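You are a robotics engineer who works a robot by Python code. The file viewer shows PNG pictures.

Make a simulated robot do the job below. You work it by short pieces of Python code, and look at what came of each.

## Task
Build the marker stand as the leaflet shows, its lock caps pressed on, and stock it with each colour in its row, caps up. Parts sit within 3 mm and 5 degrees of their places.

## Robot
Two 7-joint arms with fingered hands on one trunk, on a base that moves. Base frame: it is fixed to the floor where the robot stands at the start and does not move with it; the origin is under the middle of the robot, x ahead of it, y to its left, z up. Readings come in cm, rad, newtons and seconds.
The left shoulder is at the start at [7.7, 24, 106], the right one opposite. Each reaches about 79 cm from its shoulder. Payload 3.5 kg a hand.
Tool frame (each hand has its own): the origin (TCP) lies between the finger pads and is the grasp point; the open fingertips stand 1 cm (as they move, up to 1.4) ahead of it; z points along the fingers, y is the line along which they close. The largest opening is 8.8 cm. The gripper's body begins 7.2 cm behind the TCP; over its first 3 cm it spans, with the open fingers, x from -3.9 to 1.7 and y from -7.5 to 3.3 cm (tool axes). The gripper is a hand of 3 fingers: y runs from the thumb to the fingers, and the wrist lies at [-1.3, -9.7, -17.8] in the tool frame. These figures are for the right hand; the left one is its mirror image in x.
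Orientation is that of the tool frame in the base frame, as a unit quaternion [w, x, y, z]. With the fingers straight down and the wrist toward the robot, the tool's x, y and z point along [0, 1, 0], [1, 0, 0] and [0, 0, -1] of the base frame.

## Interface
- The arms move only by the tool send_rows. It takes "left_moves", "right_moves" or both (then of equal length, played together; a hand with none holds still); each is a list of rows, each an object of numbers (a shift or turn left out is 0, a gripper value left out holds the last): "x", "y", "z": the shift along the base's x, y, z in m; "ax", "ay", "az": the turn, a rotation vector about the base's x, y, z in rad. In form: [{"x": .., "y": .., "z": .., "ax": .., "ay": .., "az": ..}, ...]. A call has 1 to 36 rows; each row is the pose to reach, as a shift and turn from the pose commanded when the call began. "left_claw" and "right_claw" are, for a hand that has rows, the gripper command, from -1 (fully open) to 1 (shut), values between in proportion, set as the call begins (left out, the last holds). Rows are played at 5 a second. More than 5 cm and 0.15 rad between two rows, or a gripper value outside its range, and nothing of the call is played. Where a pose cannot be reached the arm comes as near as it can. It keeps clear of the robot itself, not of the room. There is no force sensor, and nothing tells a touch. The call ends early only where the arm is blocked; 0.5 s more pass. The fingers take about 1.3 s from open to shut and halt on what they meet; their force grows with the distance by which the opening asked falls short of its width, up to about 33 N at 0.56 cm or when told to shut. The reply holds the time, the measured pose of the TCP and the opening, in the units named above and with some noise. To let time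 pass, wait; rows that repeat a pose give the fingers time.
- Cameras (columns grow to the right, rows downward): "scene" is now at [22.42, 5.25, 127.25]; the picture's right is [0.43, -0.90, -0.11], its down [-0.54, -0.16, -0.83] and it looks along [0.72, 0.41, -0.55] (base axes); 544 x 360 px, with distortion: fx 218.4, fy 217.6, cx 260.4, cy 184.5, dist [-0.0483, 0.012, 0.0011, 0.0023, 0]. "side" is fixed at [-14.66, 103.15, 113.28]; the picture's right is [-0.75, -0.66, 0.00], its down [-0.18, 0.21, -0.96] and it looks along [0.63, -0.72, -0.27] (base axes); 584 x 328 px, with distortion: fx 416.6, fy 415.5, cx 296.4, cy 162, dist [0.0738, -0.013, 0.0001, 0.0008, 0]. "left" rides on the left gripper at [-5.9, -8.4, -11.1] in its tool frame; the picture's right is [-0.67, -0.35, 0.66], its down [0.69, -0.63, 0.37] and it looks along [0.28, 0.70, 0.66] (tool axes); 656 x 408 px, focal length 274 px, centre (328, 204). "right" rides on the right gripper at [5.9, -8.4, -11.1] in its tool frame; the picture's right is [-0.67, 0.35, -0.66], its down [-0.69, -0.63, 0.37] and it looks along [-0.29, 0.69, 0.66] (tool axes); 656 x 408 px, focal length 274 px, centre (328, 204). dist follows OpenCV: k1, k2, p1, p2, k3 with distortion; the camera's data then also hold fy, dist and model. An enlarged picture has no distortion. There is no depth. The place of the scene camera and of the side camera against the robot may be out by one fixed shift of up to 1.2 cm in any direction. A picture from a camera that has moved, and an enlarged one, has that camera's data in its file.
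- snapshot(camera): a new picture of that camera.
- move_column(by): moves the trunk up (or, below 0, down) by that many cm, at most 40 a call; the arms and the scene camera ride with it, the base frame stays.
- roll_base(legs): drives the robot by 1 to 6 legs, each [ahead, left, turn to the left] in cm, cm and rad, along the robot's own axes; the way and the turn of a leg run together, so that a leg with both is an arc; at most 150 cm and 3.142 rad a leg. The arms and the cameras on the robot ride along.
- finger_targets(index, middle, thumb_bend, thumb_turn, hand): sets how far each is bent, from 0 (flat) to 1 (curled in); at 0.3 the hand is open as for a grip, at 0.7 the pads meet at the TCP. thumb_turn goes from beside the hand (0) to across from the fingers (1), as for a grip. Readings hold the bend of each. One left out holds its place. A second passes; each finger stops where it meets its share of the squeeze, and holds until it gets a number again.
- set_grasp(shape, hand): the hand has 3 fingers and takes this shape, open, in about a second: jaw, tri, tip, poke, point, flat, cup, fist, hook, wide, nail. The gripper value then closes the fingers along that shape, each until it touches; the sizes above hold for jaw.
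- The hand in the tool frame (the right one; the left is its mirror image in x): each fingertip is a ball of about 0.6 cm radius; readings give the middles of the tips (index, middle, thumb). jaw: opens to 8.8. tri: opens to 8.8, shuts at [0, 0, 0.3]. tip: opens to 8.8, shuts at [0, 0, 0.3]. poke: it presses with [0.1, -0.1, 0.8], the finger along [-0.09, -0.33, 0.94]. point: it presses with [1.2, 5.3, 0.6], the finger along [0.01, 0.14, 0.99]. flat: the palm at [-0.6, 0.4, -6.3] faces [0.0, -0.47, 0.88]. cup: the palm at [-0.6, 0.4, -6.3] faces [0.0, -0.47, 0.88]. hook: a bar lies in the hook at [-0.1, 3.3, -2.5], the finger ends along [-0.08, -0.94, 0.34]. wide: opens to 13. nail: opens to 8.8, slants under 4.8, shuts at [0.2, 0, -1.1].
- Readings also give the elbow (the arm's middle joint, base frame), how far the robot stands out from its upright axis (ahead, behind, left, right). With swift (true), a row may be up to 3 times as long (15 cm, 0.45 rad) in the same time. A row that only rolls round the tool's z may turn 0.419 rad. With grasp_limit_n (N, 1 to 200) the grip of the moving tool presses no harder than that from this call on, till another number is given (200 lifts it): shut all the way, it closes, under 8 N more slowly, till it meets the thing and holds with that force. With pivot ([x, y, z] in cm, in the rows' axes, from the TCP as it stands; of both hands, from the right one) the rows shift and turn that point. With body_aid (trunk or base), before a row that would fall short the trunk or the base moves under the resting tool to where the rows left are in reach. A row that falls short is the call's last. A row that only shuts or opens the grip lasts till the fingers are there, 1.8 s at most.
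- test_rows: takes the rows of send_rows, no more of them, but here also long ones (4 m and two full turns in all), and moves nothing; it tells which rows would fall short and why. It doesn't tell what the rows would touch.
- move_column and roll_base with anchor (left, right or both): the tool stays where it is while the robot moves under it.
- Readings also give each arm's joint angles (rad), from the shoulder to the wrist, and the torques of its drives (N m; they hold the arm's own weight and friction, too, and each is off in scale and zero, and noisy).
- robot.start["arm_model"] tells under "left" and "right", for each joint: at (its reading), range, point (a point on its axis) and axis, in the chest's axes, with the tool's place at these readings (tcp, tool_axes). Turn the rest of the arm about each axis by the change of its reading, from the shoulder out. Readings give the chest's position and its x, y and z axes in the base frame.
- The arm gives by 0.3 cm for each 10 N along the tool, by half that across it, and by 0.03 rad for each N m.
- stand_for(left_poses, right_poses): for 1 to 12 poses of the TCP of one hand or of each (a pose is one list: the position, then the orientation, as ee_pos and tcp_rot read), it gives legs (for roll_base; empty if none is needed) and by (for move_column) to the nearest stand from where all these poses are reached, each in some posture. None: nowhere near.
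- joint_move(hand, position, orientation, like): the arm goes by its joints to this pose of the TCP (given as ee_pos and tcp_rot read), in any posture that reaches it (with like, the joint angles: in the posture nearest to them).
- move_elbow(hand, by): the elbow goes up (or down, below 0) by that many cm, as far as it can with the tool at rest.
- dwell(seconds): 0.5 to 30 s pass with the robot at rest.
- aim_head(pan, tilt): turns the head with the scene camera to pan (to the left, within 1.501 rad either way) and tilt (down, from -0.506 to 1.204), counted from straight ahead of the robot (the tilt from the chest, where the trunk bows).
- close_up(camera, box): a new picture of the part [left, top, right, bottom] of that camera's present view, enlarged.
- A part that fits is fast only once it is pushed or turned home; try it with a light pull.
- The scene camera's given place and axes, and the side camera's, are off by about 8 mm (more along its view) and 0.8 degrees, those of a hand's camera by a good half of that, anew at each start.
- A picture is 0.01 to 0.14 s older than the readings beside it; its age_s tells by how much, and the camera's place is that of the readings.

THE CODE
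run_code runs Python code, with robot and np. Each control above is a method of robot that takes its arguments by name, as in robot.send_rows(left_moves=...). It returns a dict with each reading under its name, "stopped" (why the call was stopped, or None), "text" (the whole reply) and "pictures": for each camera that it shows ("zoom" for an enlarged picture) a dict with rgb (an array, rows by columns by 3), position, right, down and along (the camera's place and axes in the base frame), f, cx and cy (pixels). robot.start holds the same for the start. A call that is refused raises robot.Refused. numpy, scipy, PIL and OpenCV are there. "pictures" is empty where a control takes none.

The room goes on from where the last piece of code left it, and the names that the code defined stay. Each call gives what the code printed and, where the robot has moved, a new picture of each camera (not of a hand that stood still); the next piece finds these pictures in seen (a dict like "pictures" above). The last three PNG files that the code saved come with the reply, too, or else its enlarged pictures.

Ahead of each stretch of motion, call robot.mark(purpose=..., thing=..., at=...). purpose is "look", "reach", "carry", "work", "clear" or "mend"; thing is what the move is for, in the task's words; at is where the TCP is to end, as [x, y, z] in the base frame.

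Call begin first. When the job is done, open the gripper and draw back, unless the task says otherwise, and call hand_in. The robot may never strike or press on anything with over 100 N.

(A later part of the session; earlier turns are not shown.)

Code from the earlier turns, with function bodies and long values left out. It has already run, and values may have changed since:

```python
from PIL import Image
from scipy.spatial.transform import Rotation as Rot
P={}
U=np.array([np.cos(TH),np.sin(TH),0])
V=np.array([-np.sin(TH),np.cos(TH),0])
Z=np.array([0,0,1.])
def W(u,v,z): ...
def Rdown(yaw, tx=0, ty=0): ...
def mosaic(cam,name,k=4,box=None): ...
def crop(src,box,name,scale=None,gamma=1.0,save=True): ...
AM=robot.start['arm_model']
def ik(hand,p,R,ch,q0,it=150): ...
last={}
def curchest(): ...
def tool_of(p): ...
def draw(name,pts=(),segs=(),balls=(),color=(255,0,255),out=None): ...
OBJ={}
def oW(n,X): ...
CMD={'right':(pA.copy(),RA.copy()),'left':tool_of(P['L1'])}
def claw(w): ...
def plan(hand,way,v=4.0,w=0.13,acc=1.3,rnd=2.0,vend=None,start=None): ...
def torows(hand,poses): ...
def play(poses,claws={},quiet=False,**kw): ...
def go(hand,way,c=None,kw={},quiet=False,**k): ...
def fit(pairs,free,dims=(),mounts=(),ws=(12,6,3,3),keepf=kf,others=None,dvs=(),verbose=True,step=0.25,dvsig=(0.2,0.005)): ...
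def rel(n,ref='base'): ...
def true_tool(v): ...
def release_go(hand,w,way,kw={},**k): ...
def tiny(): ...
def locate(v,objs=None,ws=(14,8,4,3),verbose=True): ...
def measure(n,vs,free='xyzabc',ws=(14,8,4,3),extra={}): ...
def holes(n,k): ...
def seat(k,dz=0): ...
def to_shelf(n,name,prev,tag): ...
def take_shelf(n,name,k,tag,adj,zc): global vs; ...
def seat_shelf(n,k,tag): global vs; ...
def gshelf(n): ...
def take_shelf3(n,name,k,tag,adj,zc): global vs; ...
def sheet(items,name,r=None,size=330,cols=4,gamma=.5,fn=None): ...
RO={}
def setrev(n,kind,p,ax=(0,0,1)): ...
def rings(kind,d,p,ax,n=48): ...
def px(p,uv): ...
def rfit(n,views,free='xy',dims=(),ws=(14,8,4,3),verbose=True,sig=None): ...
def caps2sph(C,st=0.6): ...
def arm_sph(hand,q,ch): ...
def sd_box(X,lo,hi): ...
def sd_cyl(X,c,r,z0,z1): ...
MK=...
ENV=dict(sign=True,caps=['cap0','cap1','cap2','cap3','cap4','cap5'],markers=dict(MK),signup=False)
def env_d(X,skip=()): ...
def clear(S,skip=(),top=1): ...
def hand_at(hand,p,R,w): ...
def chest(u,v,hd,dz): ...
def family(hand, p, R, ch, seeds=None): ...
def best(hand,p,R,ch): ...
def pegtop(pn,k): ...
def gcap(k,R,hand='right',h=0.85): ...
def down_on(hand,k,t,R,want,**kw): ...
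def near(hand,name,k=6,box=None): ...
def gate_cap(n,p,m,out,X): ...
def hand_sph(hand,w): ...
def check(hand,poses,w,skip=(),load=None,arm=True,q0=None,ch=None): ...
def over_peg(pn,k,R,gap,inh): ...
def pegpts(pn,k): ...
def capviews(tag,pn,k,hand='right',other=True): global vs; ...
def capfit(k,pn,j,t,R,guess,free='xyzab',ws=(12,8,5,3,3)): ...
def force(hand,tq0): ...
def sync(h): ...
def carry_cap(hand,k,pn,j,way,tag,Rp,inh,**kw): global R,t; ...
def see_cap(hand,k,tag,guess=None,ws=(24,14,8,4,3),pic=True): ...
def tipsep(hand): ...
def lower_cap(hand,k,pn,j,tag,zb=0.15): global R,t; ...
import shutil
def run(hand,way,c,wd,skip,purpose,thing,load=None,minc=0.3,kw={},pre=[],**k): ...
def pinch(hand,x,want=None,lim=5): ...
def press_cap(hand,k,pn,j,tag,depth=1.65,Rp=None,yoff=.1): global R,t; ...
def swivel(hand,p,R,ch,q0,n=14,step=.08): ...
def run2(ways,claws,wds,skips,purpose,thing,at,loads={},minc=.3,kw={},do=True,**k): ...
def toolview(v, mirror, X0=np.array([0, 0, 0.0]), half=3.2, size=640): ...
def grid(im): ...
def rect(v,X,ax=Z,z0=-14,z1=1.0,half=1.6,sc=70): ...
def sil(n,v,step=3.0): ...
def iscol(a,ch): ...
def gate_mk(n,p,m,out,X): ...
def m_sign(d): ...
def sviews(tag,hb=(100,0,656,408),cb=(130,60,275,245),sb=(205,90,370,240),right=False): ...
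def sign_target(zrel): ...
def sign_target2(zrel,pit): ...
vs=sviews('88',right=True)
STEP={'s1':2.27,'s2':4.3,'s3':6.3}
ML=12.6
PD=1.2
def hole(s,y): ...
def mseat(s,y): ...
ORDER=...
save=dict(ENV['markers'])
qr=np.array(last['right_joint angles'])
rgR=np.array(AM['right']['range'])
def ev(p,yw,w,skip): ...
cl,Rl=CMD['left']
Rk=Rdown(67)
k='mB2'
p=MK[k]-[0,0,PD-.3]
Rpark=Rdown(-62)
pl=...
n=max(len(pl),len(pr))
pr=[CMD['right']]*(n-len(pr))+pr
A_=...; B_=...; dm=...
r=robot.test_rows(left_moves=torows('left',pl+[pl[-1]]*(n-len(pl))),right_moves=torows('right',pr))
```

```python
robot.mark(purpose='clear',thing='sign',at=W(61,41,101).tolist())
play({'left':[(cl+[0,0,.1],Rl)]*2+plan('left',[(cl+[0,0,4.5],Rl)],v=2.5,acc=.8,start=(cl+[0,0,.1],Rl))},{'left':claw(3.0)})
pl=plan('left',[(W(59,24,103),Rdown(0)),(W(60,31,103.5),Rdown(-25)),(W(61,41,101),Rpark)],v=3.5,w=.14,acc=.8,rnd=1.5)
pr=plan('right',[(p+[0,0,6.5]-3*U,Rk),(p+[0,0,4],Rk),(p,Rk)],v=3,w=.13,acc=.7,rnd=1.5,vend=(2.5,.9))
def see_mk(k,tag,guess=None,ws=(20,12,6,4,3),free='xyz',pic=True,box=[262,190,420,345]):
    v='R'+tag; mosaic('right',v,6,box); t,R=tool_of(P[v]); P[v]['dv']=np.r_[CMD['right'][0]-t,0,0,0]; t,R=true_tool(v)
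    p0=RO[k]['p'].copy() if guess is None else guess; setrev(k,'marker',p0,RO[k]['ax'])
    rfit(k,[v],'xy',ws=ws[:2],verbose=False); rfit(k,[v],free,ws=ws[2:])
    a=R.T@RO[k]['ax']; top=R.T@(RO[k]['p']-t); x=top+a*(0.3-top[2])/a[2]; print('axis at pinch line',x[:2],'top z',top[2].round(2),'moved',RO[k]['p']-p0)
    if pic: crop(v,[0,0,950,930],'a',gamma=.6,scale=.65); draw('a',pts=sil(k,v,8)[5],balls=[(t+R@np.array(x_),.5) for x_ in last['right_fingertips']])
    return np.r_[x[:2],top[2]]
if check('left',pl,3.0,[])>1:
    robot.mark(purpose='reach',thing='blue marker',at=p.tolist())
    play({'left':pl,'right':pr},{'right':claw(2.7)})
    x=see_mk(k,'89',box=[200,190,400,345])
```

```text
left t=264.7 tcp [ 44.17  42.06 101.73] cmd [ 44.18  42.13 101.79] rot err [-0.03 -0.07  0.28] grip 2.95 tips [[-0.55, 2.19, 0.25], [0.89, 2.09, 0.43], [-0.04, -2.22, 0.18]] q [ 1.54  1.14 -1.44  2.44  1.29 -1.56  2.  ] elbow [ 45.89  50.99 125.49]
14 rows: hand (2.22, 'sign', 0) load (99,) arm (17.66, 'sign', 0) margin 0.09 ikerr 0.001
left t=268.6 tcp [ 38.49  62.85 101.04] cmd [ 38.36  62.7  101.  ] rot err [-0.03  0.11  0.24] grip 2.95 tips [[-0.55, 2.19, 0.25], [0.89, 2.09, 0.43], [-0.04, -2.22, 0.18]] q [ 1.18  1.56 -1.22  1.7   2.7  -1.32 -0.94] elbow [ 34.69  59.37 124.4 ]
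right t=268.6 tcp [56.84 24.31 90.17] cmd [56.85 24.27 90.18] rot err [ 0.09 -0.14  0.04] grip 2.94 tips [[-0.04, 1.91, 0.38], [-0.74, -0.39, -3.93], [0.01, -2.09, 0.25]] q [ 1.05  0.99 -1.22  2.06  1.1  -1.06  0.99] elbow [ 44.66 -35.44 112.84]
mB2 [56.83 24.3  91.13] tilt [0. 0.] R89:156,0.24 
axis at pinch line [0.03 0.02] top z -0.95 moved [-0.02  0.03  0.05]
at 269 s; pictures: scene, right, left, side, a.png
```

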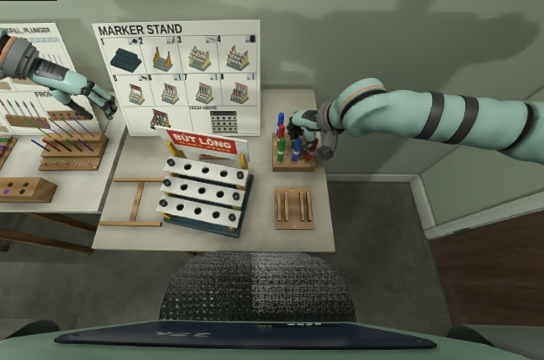

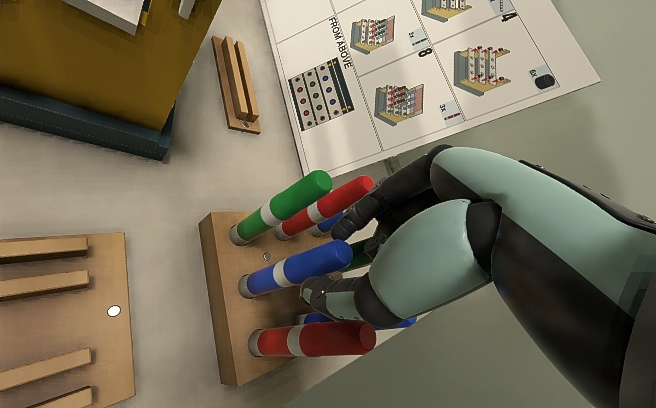

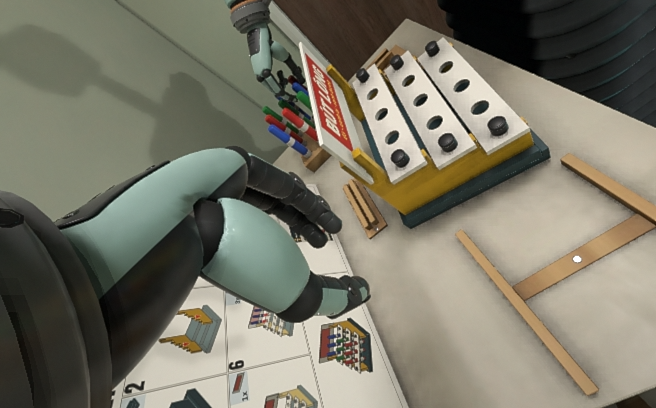

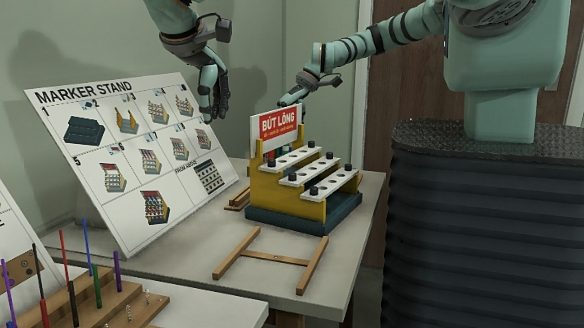

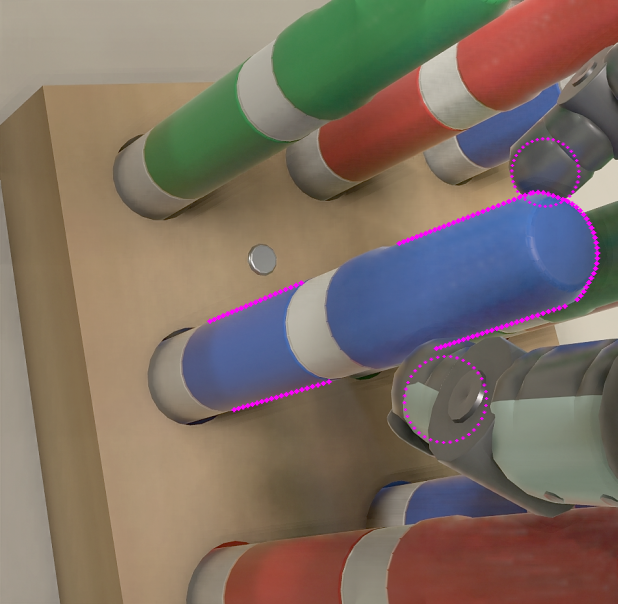

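```python
c,Rc=CMD['right']; d=Rc@np.array([x[0]+.01,0,0])
play({'right':[(c+d,Rc)]*5},{'right':1.0},grasp_limit_n=4); print(tipsep('right'))
x=see_mk(k,'90',box=[200,190,400,345],free='xyzab',ws=(10,8,6,4,3)); shutil.copy('a.png','b.png')
if tipsep('right')>1.9 and abs(x[0])<.13:
    robot.mark(purpose='carry',thing='blue marker',at=(mseat('s3',4.5)+[0,0,ML-.9]).tolist())
    c,Rc=CMD['right']; go('right',[(c+[0,0,4],Rc)],v=1.8,acc=.6); RO[k]['p']+=[0,0,4]
    x=see_mk(k,'91',box=[200,190,400,345],free='xyzab',ws=(14,8,6,4,3)); print(tipsep('right'))
    mosaic('scene','C91',6,[262,90,335,180]); crop('C91',[0,0,440,540],'c',gamma=.6,scale=1.5)
```

```text
right t=270.5 tcp [56.81 24.36 90.13] cmd [56.81 24.28 90.18] rot err [-0.05 -0.22  0.04] grip 1.06 tips [[0.06, 1.3, 0.3], [-0.72, -0.26, -4.49], [0.01, -1.11, 0.34]] q [ 1.05  0.99 -1.22  2.06  1.1  -1.06  0.99] elbow [ 44.41 -35.3  112.87]
2.41
mB2 [56.89 24.44 91.19] tilt [2.5  2.01] R90:146,0.16 
axis at pinch line [0.02 0.11] top z -1.01 moved [0.06 0.14 0.06]
right t=271.8 tcp [56.69 24.14 94.16] cmd [56.81 24.28 94.18] rot err [-0.05 -0.22  0.04] grip 1.05 tips [[0.06, 1.3, 0.3], [-0.7, -0.17, -4.65], [0.01, -1.11, 0.34]] q [ 1.13  1.04 -1.2   2.12  1.22 -1.12  1.02] elbow [ 44.68 -35.79 115.6 ]
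mB2 [56.9  24.47 95.17] tilt [3.1  3.22] R91:151,0.13 
axis at pinch line [0.02 0.12] top z -0.99 moved [ 0.02  0.03 -0.02]
2.41
at 272 s; pictures: scene, right, side, b.png, a.png, c.png
```

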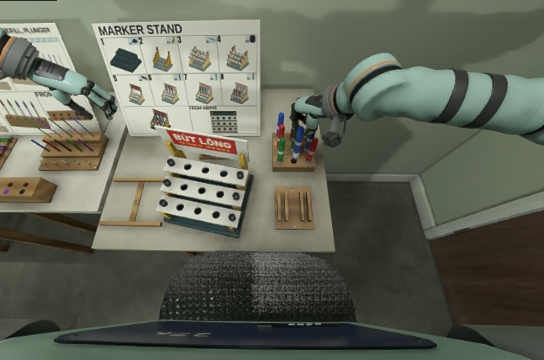

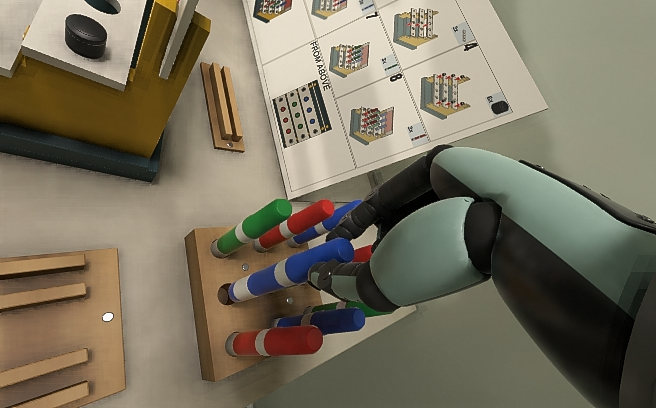

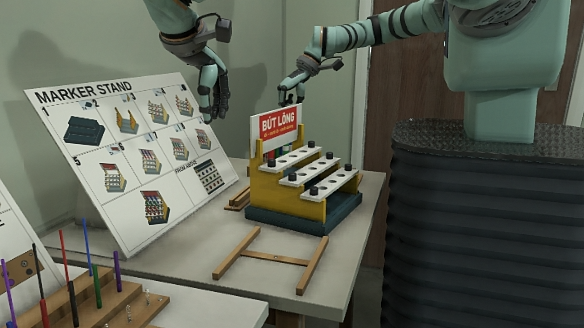

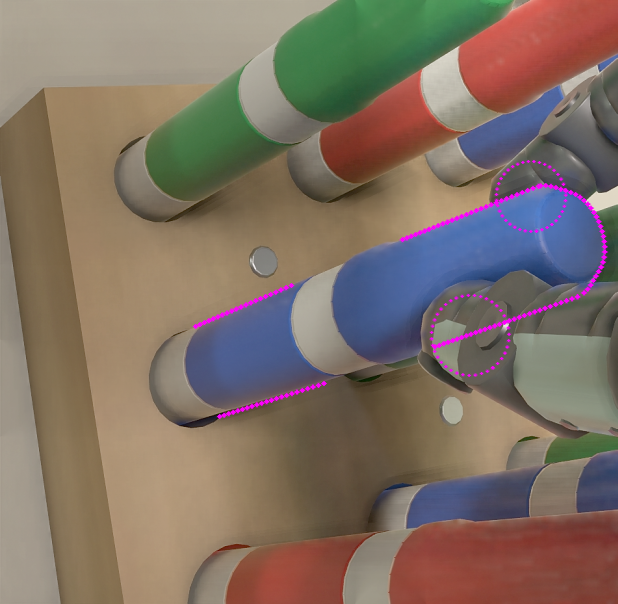

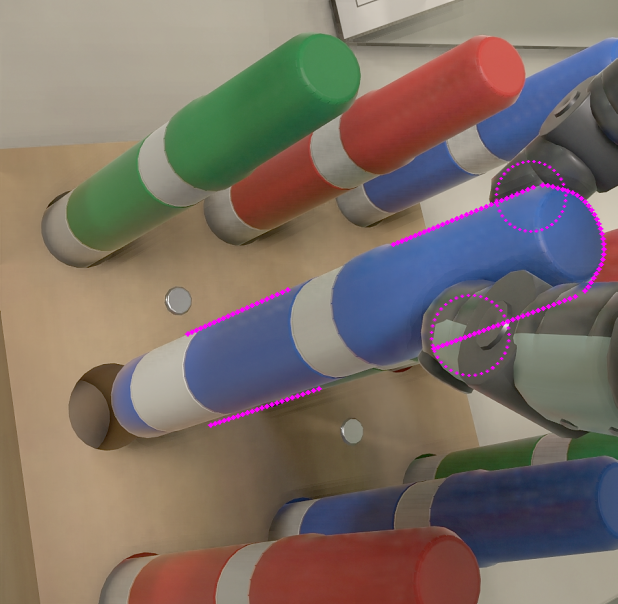

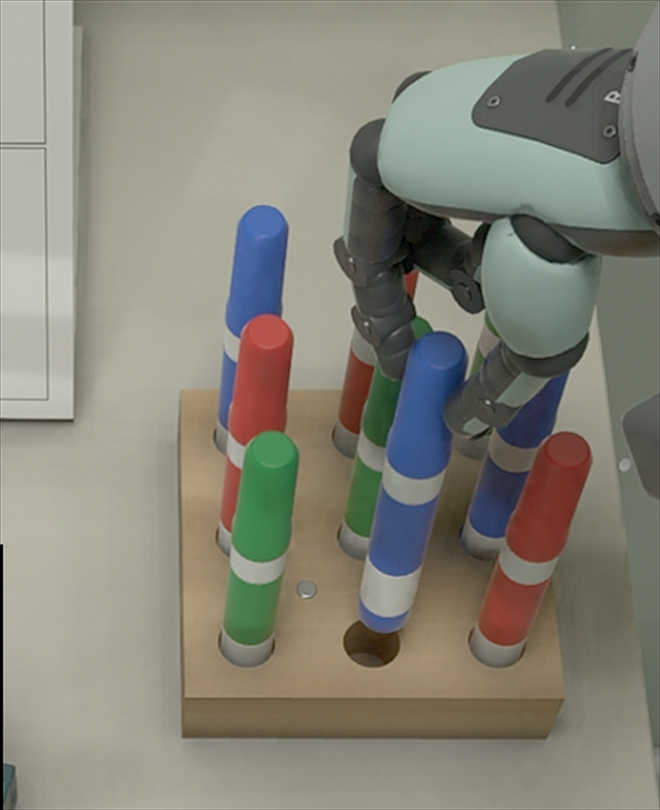

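```python
mosaic('scene','C91',6,[150,90,335,245]); mosaic('right','R91w',3,[0,0,420,408]); mosaic('left','L91',3,[230,20,560,240]); mosaic('side','S91',6,[240,80,370,240])
fit([(m,v) for m in OBJ for v in ('C91','R91w','L91','S91')],{'sg':'xyzabc'},dvs=['C91','R91w','L91'],ws=(14,8,4,3),dvsig=(0.15,0.002),step=.35); P['R91']['dv']=P['R91w']['dv']; print(rel('sg'))
setrev(k,'marker',MK[k]+[0,0,4]); rfit(k,['R91','C91','L91','S91'],'xyzab',ws=(14,8,5,3)); t,R=true_tool('R91w'); print(t-CMD['right'][0],R.T@(RO[k]['p']-t),np.degrees(R.T@RO[k]['ax']))
Image.fromarray(np.hstack([rect(v,RO[k]['p'],RO[k]['ax'],z0=-15) for v in ('R91','C91','L91')])).save('a.png')
```

```text
base/C91:248,0.60 base/R91w:37,0.44 base/L91:162,0.48 base/S91:267,0.68 A/C91:113,0.42 A/L91:124,0.45 A/S91:131,0.57 B/C91:109,0.36 B/R91w:90,0.64 B/L91:79,0.48 B/S91:98,0.45 s1/C91:243,0.30 s1/L91:248,0.24 s1/S91:244,0.10 s2/C91:247,0.42 s2/R91w:12,2.04 s2/L91:248,0.60 s2/S91:247,0.22 s3/C91:249,0.17 s3/R91w:67,0.57 s3/L91:246,0.56 s3/S91:251,0.54 sg/C91:329,0.23 sg/R91w:18,1.00 sg/L91:321,0.14 sg/S91:323,0.37
sg [44.11 42.21 90.9 ] yaw,pitch,roll [13.03 -0.21  0.08]
C91 dv [ 0.2  -0.01  0.05] [ 0.01  0.16 -0.03]; R91w dv [-0.02  0.11  0.04] [0.03 0.1  0.05]; L91 dv [ 0.08 -0.01 -0.02] [ 0.2   0.01 -0.08]; 
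(array([ 6.8 ,  0.09, 12.92]), array([ 0.01, -0.21,  0.08]))
mB2 [56.87 24.35 95.19] tilt [0.64 1.31] R91:152,0.24 C91:70,0.71 L91:48,0.50 
[-0.08 -0.15  0.1 ] [-0.05  0.25 -0.92] [ -0.27   1.5  -57.28]
at 272 s; pictures: a.png
```

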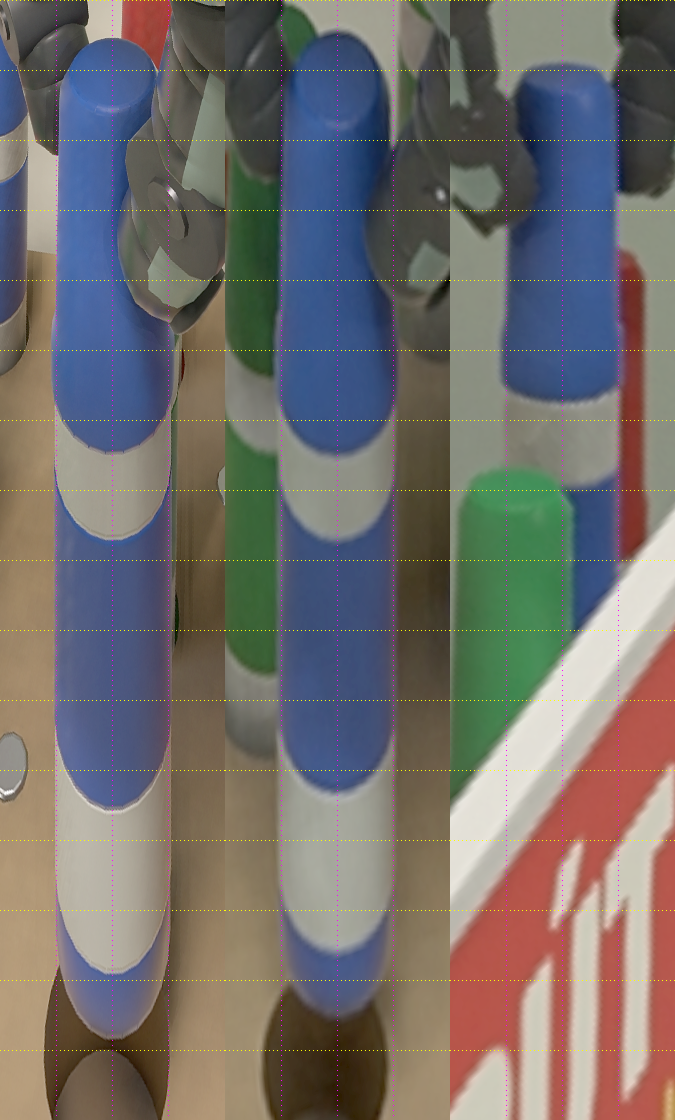

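```python
def inhand(k): c,Rc=CMD['right']; return Rc.T@(RO[k]['p']-c),Rc.T@RO[k]['ax']
def mk_tool(ih,bottom,yaw=None,R0=None):
    R0=Rdown(yaw) if R0 is None else R0; a=R0@ih[1]; R_=Rot.from_rotvec(np.cross(a,Z)).as_matrix()@R0
    return bottom+[0,0,ML]-R_@ih[0],R_
def mk_load(ih): return np.array([np.r_[ih[0]-ih[1]*s,.85] for s in np.arange(.8,ML-.7,.5)])
def mk_follow(k,ih): c,Rc=CMD['right']; setrev(k,'marker',c+Rc@ih[0],Rc@ih[1])
def mk_bottom(k): return RO[k]['p']-ML*RO[k]['ax']
def mviews(k,s,y,tag,guess_only=False):
    global vs,t,R
    X=hole(s,y); n='R'+tag; mosaic('right',n,3,[60,20,460,408]); mosaic('scene','C'+tag,6,[150,100,275,245]); mosaic('side','S'+tag,6,[235,85,375,240]); mosaic('left','L'+tag,3,[290,0,580,240])
    vs=[n,'C'+tag,'S'+tag,'L'+tag]
    fit([(m,v) for m in OBJ for v in vs],{},dvs=[v for v in vs if v[0]!='S'],ws=(14,8,4,3),dvsig=(0.15,0.002),step=.35,verbose=False)
    t,R=true_tool(n); print('true-cmd',t-CMD['right'][0])
    rfit(k,vs,'xyzab',ws=(16,10,6,4,3),sig=(.3,.03))
    RBs=OBJ['base']['R']; o=RO[k]; at=o['p']-o['ax']*(o['p'][2]-X[2])/o['ax'][2]; b=mk_bottom(k)
    print('bottom rel hole',RBs.T@(b-X),'axis at hole',(RBs.T@(at-X))[:2],'over step',round(b[2]-mseat(s,y)[2],2),'top in tool',R.T@(o['p']-t))
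    ring=X+.93*np.stack([np.cos(a_:=np.linspace(0,2*np.pi,24,endpoint=False)),np.sin(a_),0*a_],1)
    sheet([(v,X+[0,0,1],3.0) for v in vs]+[(v,o['p']-[0,0,3],5.0) for v in vs],'a',size=300,cols=4,fn=lambda i,v:np.r_[sil(k,v,7)[5],ring,[b]])
def mk_carry(k,s,y,via,yaw,tag,gap=.6):
    ih=inhand(k); ENV['markers'].pop(k,None); h=hole(s,y); c,Rc=CMD['right']; y0=np.degrees(np.arctan2(Rc[1,1],Rc[0,1]))
    way=[mk_tool(ih,b,y0+(yaw-y0)*f) for b,f in via]+[mk_tool(ih,h+[0,0,gap+1.6],yaw),mk_tool(ih,h+[0,0,gap],yaw)]
    if run('right',way,None,1.3,[],'carry',{'B':'blue','G':'green','R':'red'}[k[1]]+' marker',load=mk_load(ih),v=3.3,w=.13,acc=.55,rnd=2.0,vend=(1.5,.9)):
        mk_follow(k,ih); mviews(k,s,y,tag); return True
b=mk_bottom(k)
mk_carry(k,'s3',4.5,[(b+[0,0,3]-1.5*U,0),(W(55,0,90),.3),(W(50.5,8,92.5),.8),(hole('s3',1)+[0,0,2.6]-1.0*U,1)],120,'92')
```

```text
19 rows: hand (2.9, 'sign', 18) load (0.55, 's3', 18) arm (15.16, 'sign', 18) margin 0.18 ikerr 0.000
right t=276.2 tcp [ 39.89  45.76 101.59] cmd [ 39.73  45.66 101.61] rot err [-0.2   0.1   0.27] grip 1.05 tips [[0.06, 1.3, 0.3], [-0.7, -0.17, -4.65], [0.01, -1.11, 0.34]] q [ 1.52  0.32 -1.2   1.57  1.85 -1.14  0.15] elbow [ 53.11 -13.78 117.89]
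true-cmd [ 0.18 -0.01 -0.04]
mB2 [ 39.83  45.84 102.51] tilt [-0.03  0.49] R92:102,0.38 C92:77,1.41 S92:111,0.61 L92:102,0.58 
bottom rel hole [ 0.1  -0.01  0.48] axis at hole [ 0.1  -0.01] over step 5.63 top in tool [-0.02  0.23 -0.92]
at 276 s; pictures: scene, right, side, a.png
```

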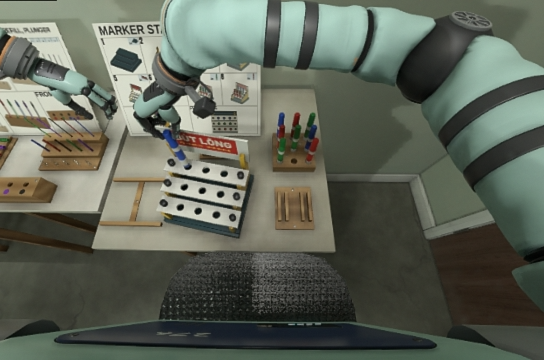

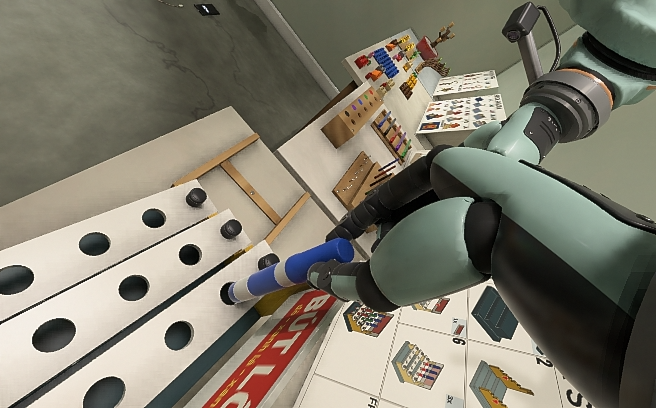

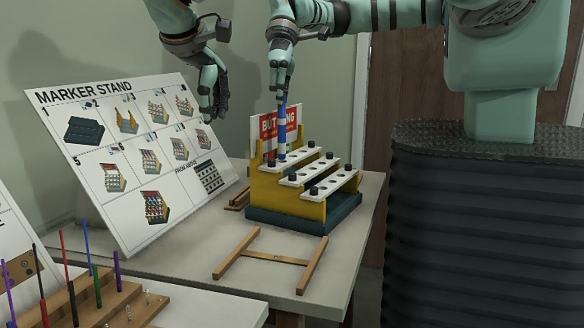

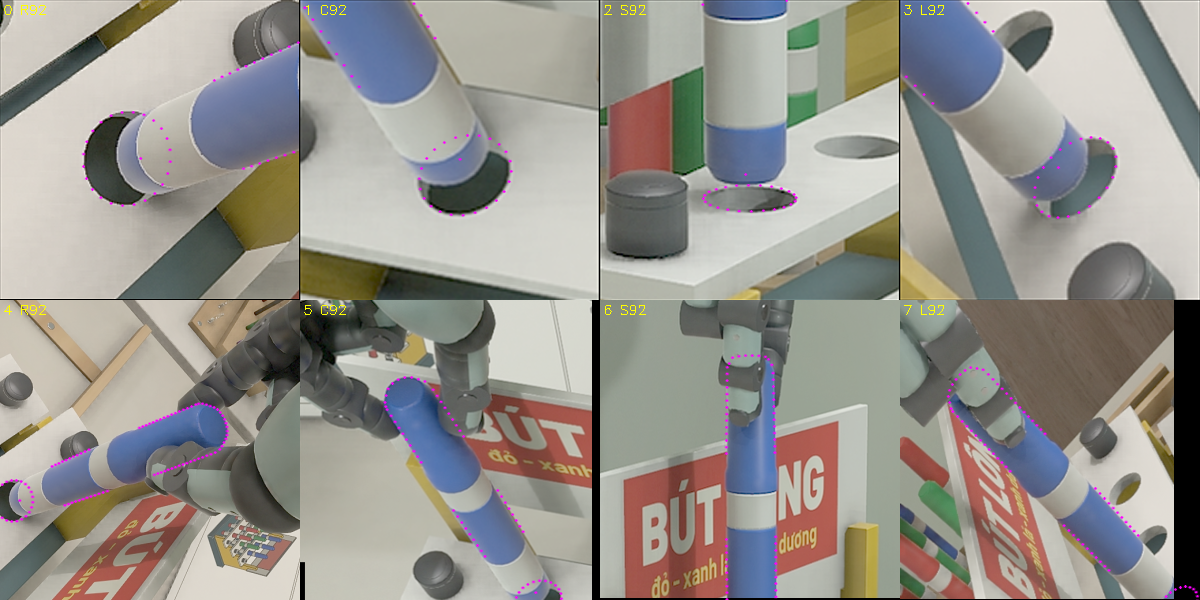

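```python
def mk_insert(k,s,y,tag,adj=(0,0),extra=0.0):
    c,Rc=CMD['right']; ih=inhand(k); h=hole(s,y)+np.r_[adj,0]; b=mk_bottom(k); zb=mseat(s,y)[2]-extra
    tilt=np.degrees(np.linalg.norm(RO[k]['ax'][:2]))
    if tilt>0.8: T=lambda z: mk_tool(ih,np.r_[h[:2],z],R0=Rc)
    else: T=lambda z: (c+np.r_[h[:2],z]-b,Rc)
    zs=[b[2]-.1,h[2]+.15,h[2]-.25,h[2]-.9,h[2]-1.9,h[2]-3.1,h[2]-4.1,zb+.4,zb+.1,zb]
    robot.mark(purpose='carry',thing={'B':'blue','G':'green','R':'red'}[k[1]]+' marker',at=T(zb)[0].tolist())
    tq0=np.array(last['right_joint torques']); play({'right':[T(z) for z in zs]}); print('force',force('right',tq0))
    mk_follow(k,ih); mviews(k,s,y,tag)
mk_insert(k,'s3',4.5,'93',adj=(OBJ['base']['R']@[0,.04,0])[:2])
```

```text
right t=278.5 tcp [39.55 45.71 95.99] cmd [39.62 45.69 95.99] rot err [-0.2   0.1   0.27] grip 1.14 tips [[0.06, 1.3, 0.3], [-0.7, -0.17, -4.65], [0.08, -1.09, 0.23]] q [ 1.42  0.28 -1.25  1.54  1.74 -1.07  0.1 ] elbow [ 52.54 -13.15 114.3 ]
force [-0.99 -2.06  1.1 ]
true-cmd [0.01 0.04 0.01]
mB2 [39.51 45.94 96.95] tilt [-0.97  1.16] R93:94,0.21 C93:55,0.42 S93:67,0.31 L93:41,0.53 
bottom rel hole [-0.01 -0.03 -5.08] axis at hole [-0.07  0.09] over step 0.07 top in tool [ 0.    0.27 -0.94]
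at 279 s; pictures: scene, right, side, a.png
```

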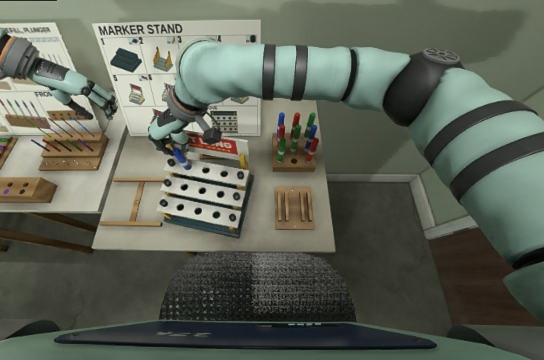

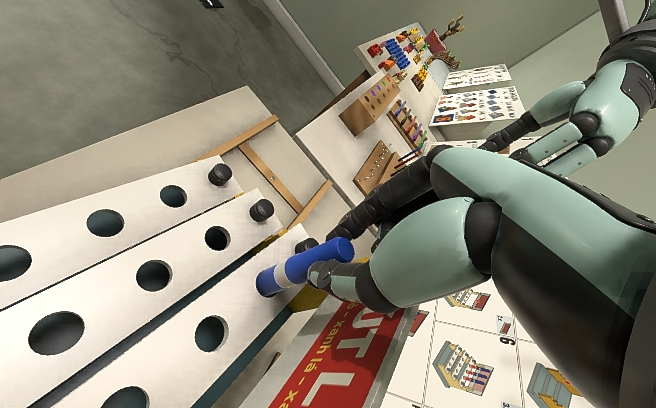

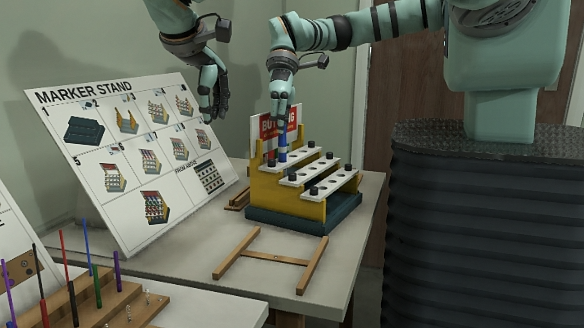

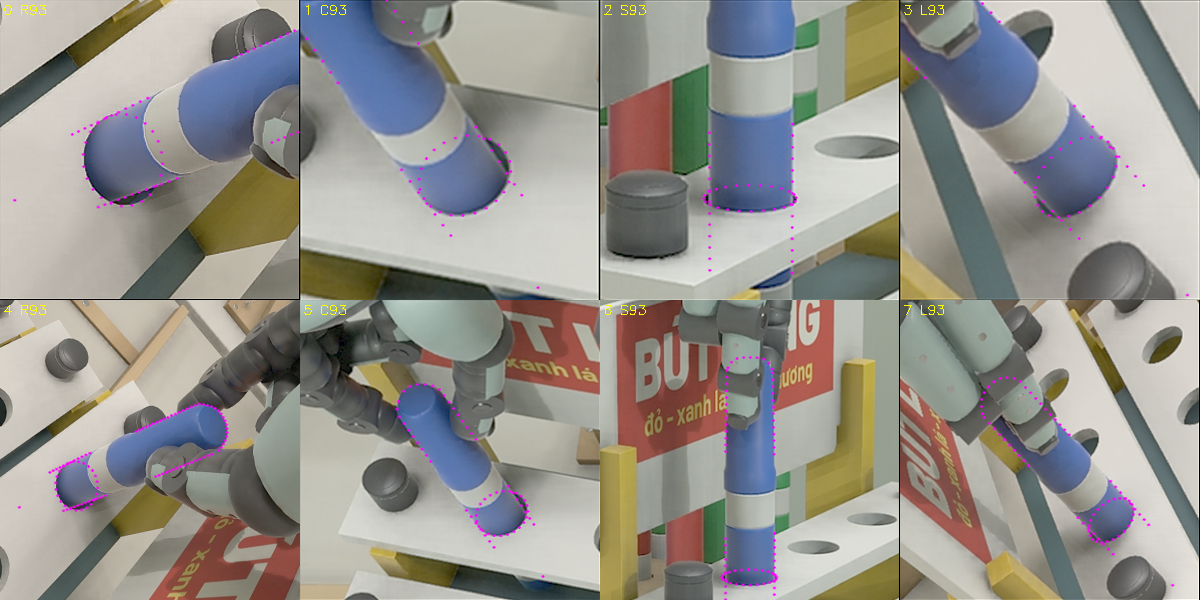

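```python
NAME={'B':'blue marker','G':'green marker','R':'red marker'}; PLACED={}
def mk_release(k,s,y,lift=2.6):
    c,Rc=CMD['right']; robot.mark(purpose='clear',thing=NAME[k[1]],at=(c+[0,0,lift]).tolist())
    play({'right':[(c,Rc)]*2+[(c+[0,0,lift*f],Rc) for f in (.2,.6,1)]},{'right':claw(2.25)},quiet=True)
    ENV['markers'][k]=mseat(s,y)+[0,0,ML]; setrev(k,'marker',ENV['markers'][k]); PLACED[k]=(s,y)
def mk_reach(k,yaw,via,tag):
    global x
    c,Rc=CMD['right']; Rk=Rdown(yaw); p=MK[k]-[0,0,PD-.3]; y0=np.degrees(np.arctan2(Rc[1,1],Rc[0,1]))
    way=[(b,Rdown(y0+(yaw-y0)*f)) for b,f in via]+[(p+[0,0,4],Rk),(p,Rk)]
    if run('right',way,claw(2.65),2.8,[k],'reach',NAME[k[1]],minc=.7,v=4,w=.14,acc=.8,rnd=2.0,vend=(2.2,1.0)):
        x=see_mk(k,tag,box=[200,190,400,345]); return True
def placed_check(tag,ks=None,right=False):
    mosaic('scene','C'+tag,6,[140,100,275,245]); mosaic('side','S'+tag,6,[235,85,375,240]); mosaic('left','L'+tag,3,[290,0,580,240]); vv=['C'+tag,'S'+tag,'L'+tag]
    fit([(m,v) for m in OBJ for v in vv],{},dvs=[v for v in vv if v[0]!='S'],ws=(14,8,4,3),dvsig=(0.15,0.002),step=.35,verbose=False)
    for k in ks or PLACED:
        s,y=PLACED[k]; setrev(k,'marker',mseat(s,y)+[0,0,ML]); rfit(k,vv,'xyzab',ws=(12,8,5,3),sig=(.3,.03))
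        print('    foot rel seat',OBJ['base']['R'].T@(mk_bottom(k)-mseat(s,y)),'top rel',OBJ['base']['R'].T@(RO[k]['p']-mseat(s,y)-[0,0,ML]))
    return vv
mk_release('mB2','s3',4.5); c,Rc=CMD['right']
if mk_reach('mB3',67,[(c+[0,0,2.8]-1*V,.05),(W(55,12,102.5),.4),(W(63,-3,98),.9)],'94'): placed_check('94b')
```

```text
17 rows: hand (1.18, 'mR3', 16) load (99,) arm (12.59, 'sign', 0) margin 0.41 ikerr 0.001
right t=284.7 tcp [62.11 22.39 90.2 ] cmd [62.15 22.3  90.18] rot err [0.14 0.09 0.04] grip 2.42 tips [[0.0, 1.87, 0.33], [-0.85, -0.31, -3.87], [0.05, -1.99, 0.33]] q [ 1.1   1.06 -1.25  1.92  1.23 -0.89  0.75] elbow [ 44.05 -36.64 114.63]
mB3 [62.14 22.23 91.14] tilt [0. 0.] R94:119,0.17 
axis at pinch line [-0.01 -0.07] top z -0.96 moved [-0.02 -0.07  0.06]
mB2 [39.69 45.7  96.84] tilt [-0.03  0.01] C94b:66,0.35 S94b:100,0.30 L94b:83,0.52 
    foot rel seat [-0.03 -0.01 -0.04] top rel [-0.04 -0.01 -0.04]
at 285 s; pictures: scene, right, side, a.png
```

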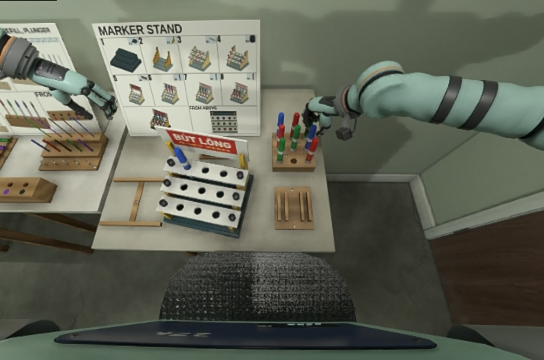

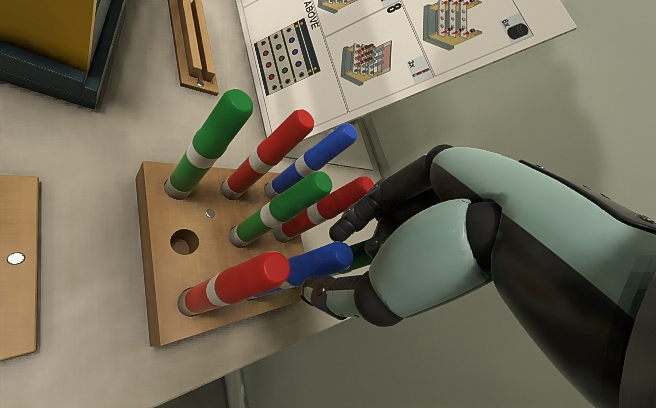

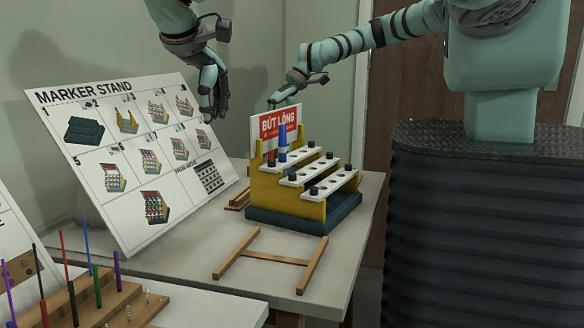

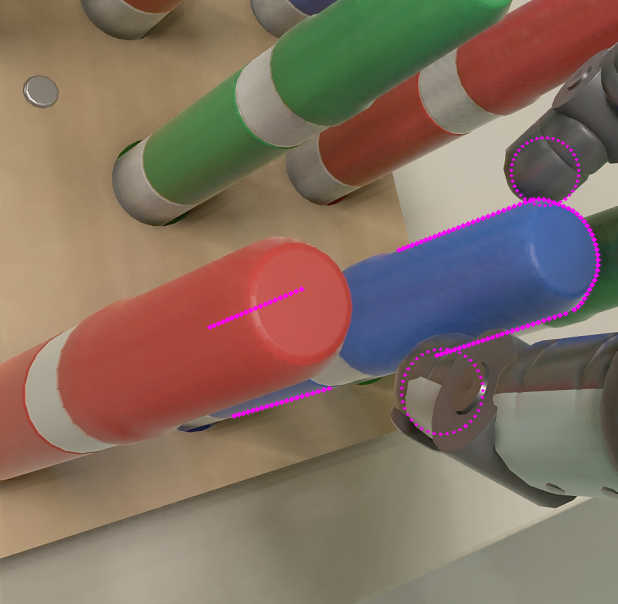

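```python
def mk_pinch(k,x,tag):
    c,Rc=CMD['right']; d=Rc@np.array([x[0]+.0,x[1]-.03,0]); 
    if np.linalg.norm(d)<.05: d*=0
    play({'right':[(c+d,Rc)]*5},{'right':1.0},grasp_limit_n=4,quiet=True); sep=tipsep('right'); print('sep',round(sep,2))
    mosaic('right','R'+tag,6,[200,190,400,345]); v='R'+tag; P[v]['dv']=np.r_[CMD['right'][0]-tool_of(P[v])[0],0,0,0]
    # the foot stays in its hole: fit the top, with the axis through the hole
    foot=MK[k]-[0,0,11.5]+(RO[k]['p']-MK[k])
    for w in (12,8,5,3):
        rfit(k,[v],'xyz',ws=(w,),verbose=w==3); a=RO[k]['p']-foot; RO[k]['ax']=a/np.linalg.norm(a)
    t,R=true_tool(v); a=R.T@RO[k]['ax']; top=R.T@(RO[k]['p']-t); xx=top+a*(0.3-top[2])/a[2]; print('axis at pinch line',xx[:2],'tilt',np.degrees(a[:2]))
    crop(v,[0,0,950,930],'b',gamma=.6,scale=.5); draw('b',pts=sil(k,v,8)[5])
    return 1.9<sep<2.62 and abs(xx[0])<.14
k='mB3'
if mk_pinch(k,x,'95'):
    b=mk_bottom(k)
    mk_carry(k,'s3',0,[(b+[0,0,6],0),(b+[0,0,14.5],0),(W(58,-1,93),.4),(W(51,8,92.7),.9)],121,'96')
```

```text
sep 2.25
mB3 [62.07 22.23 91.16] tilt [-0.34 -0.  ] R95:116,0.16 
axis at pinch line [0.06 0.  ] tilt [ 0.36 -0.07]
22 rows: hand (1.29, 'mR3', 0) load (-1.58, 'block', 0) arm (14.3, 'mR3', 0) margin 0.32 ikerr 0.000
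NOT RUN every row is in reach
at 286 s; pictures: scene, right, side, b.png
```

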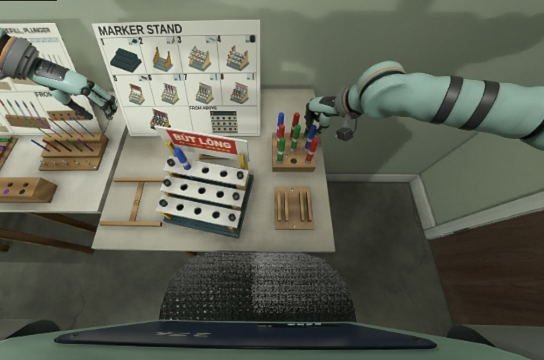

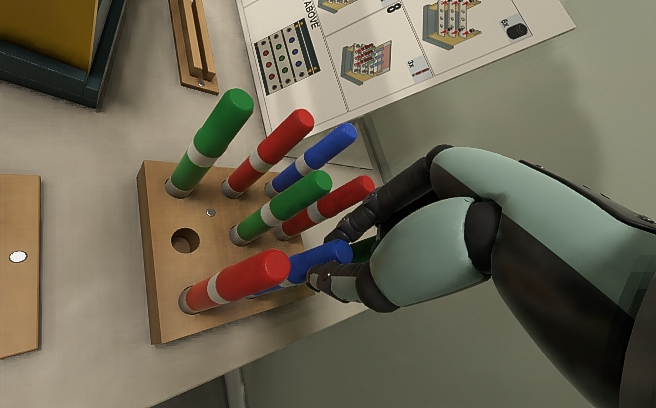

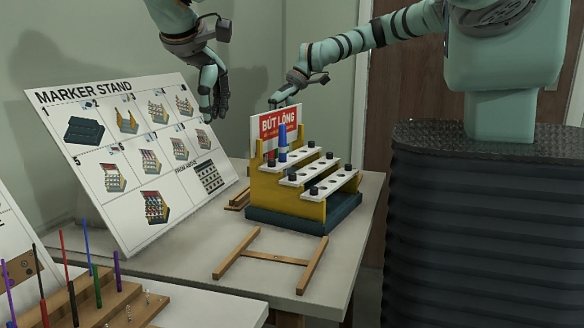

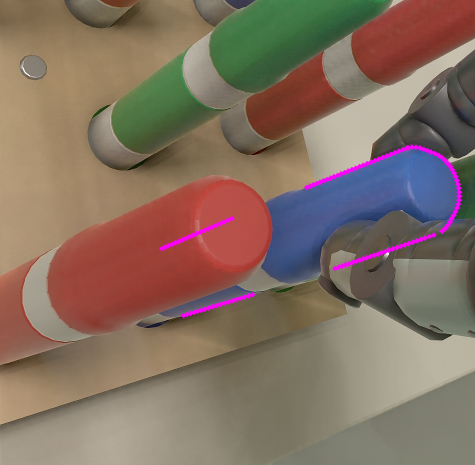

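```python
def mk_carry(k,s,y,via,yaw,tag,gap=.6):
    ih=inhand(k); ENV['markers'].pop(k,None); h=hole(s,y); c,Rc=CMD['right']; y0=np.degrees(np.arctan2(Rc[1,1],Rc[0,1]))
    way=[(c+[0,0,4.5],Rc)]+[mk_tool(ih,b,y0+(yaw-y0)*f) for b,f in via]+[mk_tool(ih,h+[0,0,gap+1.6],yaw),mk_tool(ih,h+[0,0,gap],yaw)]
    kw=dict(v=3.3,w=.13,acc=.55,rnd=2.0,vend=(1.5,.9)); L=mk_load(ih); ps=plan('right',way,**kw)
    print('load gaps',sorted({clear(np.c_[L[:,:3]@R_.T+p_,L[:,3]],['block',s]) for p_,R_ in ps})[:3])
    if run('right',way,None,1.3,['block'],'carry',NAME[k[1]],load=L,**kw):
        mk_follow(k,ih); mviews(k,s,y,tag); return True
mk_carry(k,'s3',0,[(b+[0,0,14.8],0),(W(58,-1,93),.4),(W(51,8,92.7),.9)],121,'96')
```

```text
load gaps [(1.6, 'cap4'), (1.69, 'cap4'), (2.2, 'mR3')]
22 rows: hand (1.29, 'mR3', 0) load (0.55, 's3', 21) arm (14.3, 'mR3', 0) margin 0.32 ikerr 0.000
right t=291.3 tcp [ 40.79  41.44 101.48] cmd [ 40.78  41.36 101.64] rot err [-0.14  0.04 -0.04] grip 0.55 tips [[0.13, 1.09, 0.44], [-0.65, -0.25, -4.6], [-0.01, -1.16, 0.32]] q [ 1.52  0.45 -1.23  1.72  1.88 -1.14  0.17] elbow [ 53.02 -17.68 118.46]
true-cmd [ 0.02  0.07 -0.04]
mB3 [ 40.72  41.56 102.44] tilt [-1.01  2.  ] R96:68,0.23 C96:78,0.32 S96:90,0.42 L96:77,0.46 
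bottom rel hole [ 0.17 -0.25  0.43] axis at hole [ 0.17 -0.27] over step 5.57 top in tool [ 0.    0.16 -0.84]
at 291 s; pictures: scene, right, side, a.png
```

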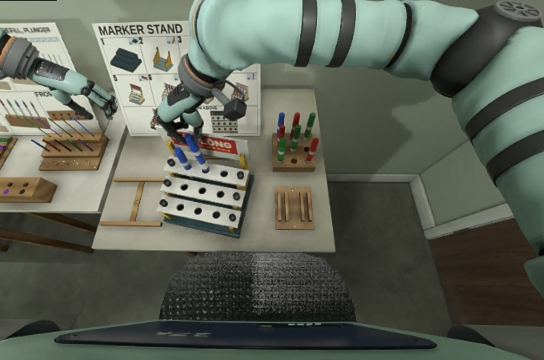

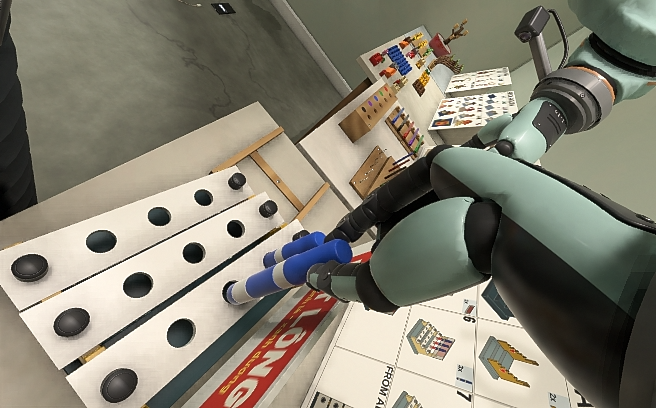

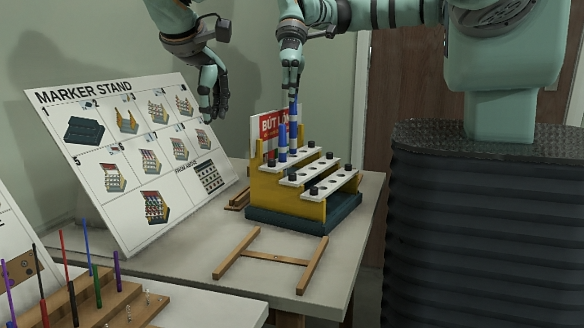

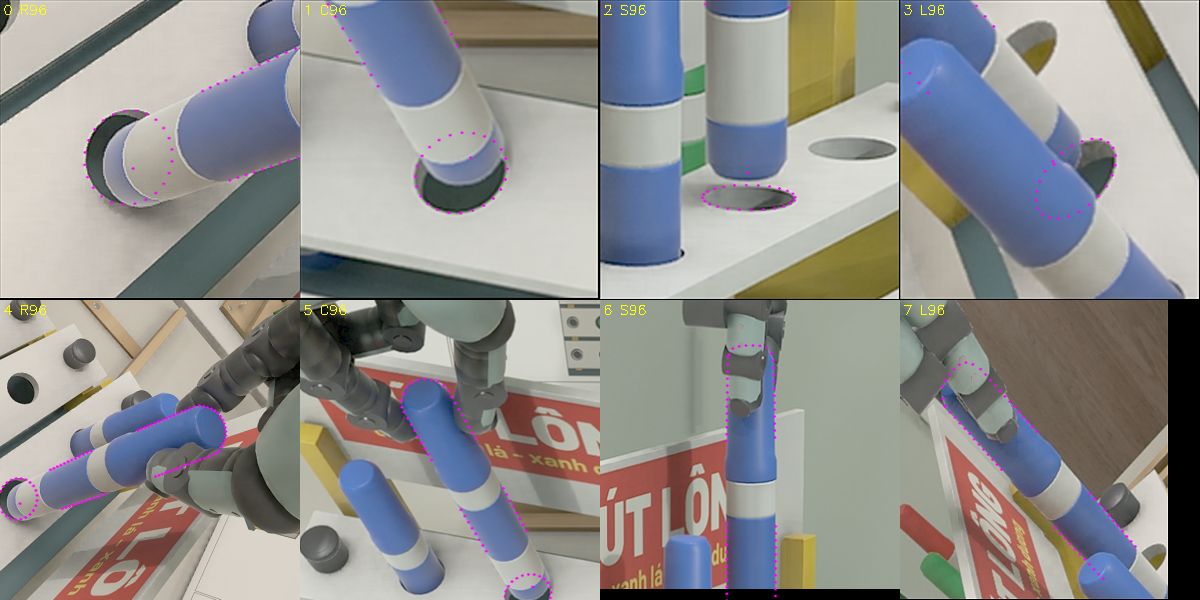

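```python
mk_insert(k,'s3',0,'97')
```

```text
right t=293.7 tcp [40.64 41.18 96.02] cmd [40.76 41.15 96.07] rot err [-0.24 -0.09 -0.15] grip 0.65 tips [[-0.01, 1.04, 0.4], [-0.65, -0.25, -4.6], [0.02, -1.35, 0.33]] q [ 1.38  0.43 -1.26  1.72  1.74 -1.05  0.1 ] elbow [ 52.67 -18.46 114.17]
force [-2.03  1.5  -1.04]
true-cmd [ 0.03  0.03 -0.04]
mB3 [40.79 41.16 96.92] tilt [ 0.69 -1.49] R97:64,0.24 C97:53,0.32 S97:77,0.26 L97:35,0.43 
bottom rel hole [-0.04  0.17 -5.1 ] axis at hole [-0.01  0.03] over step 0.05 top in tool [ 0.02  0.01 -0.88]
at 294 s; pictures: scene, right, side, a.png
```

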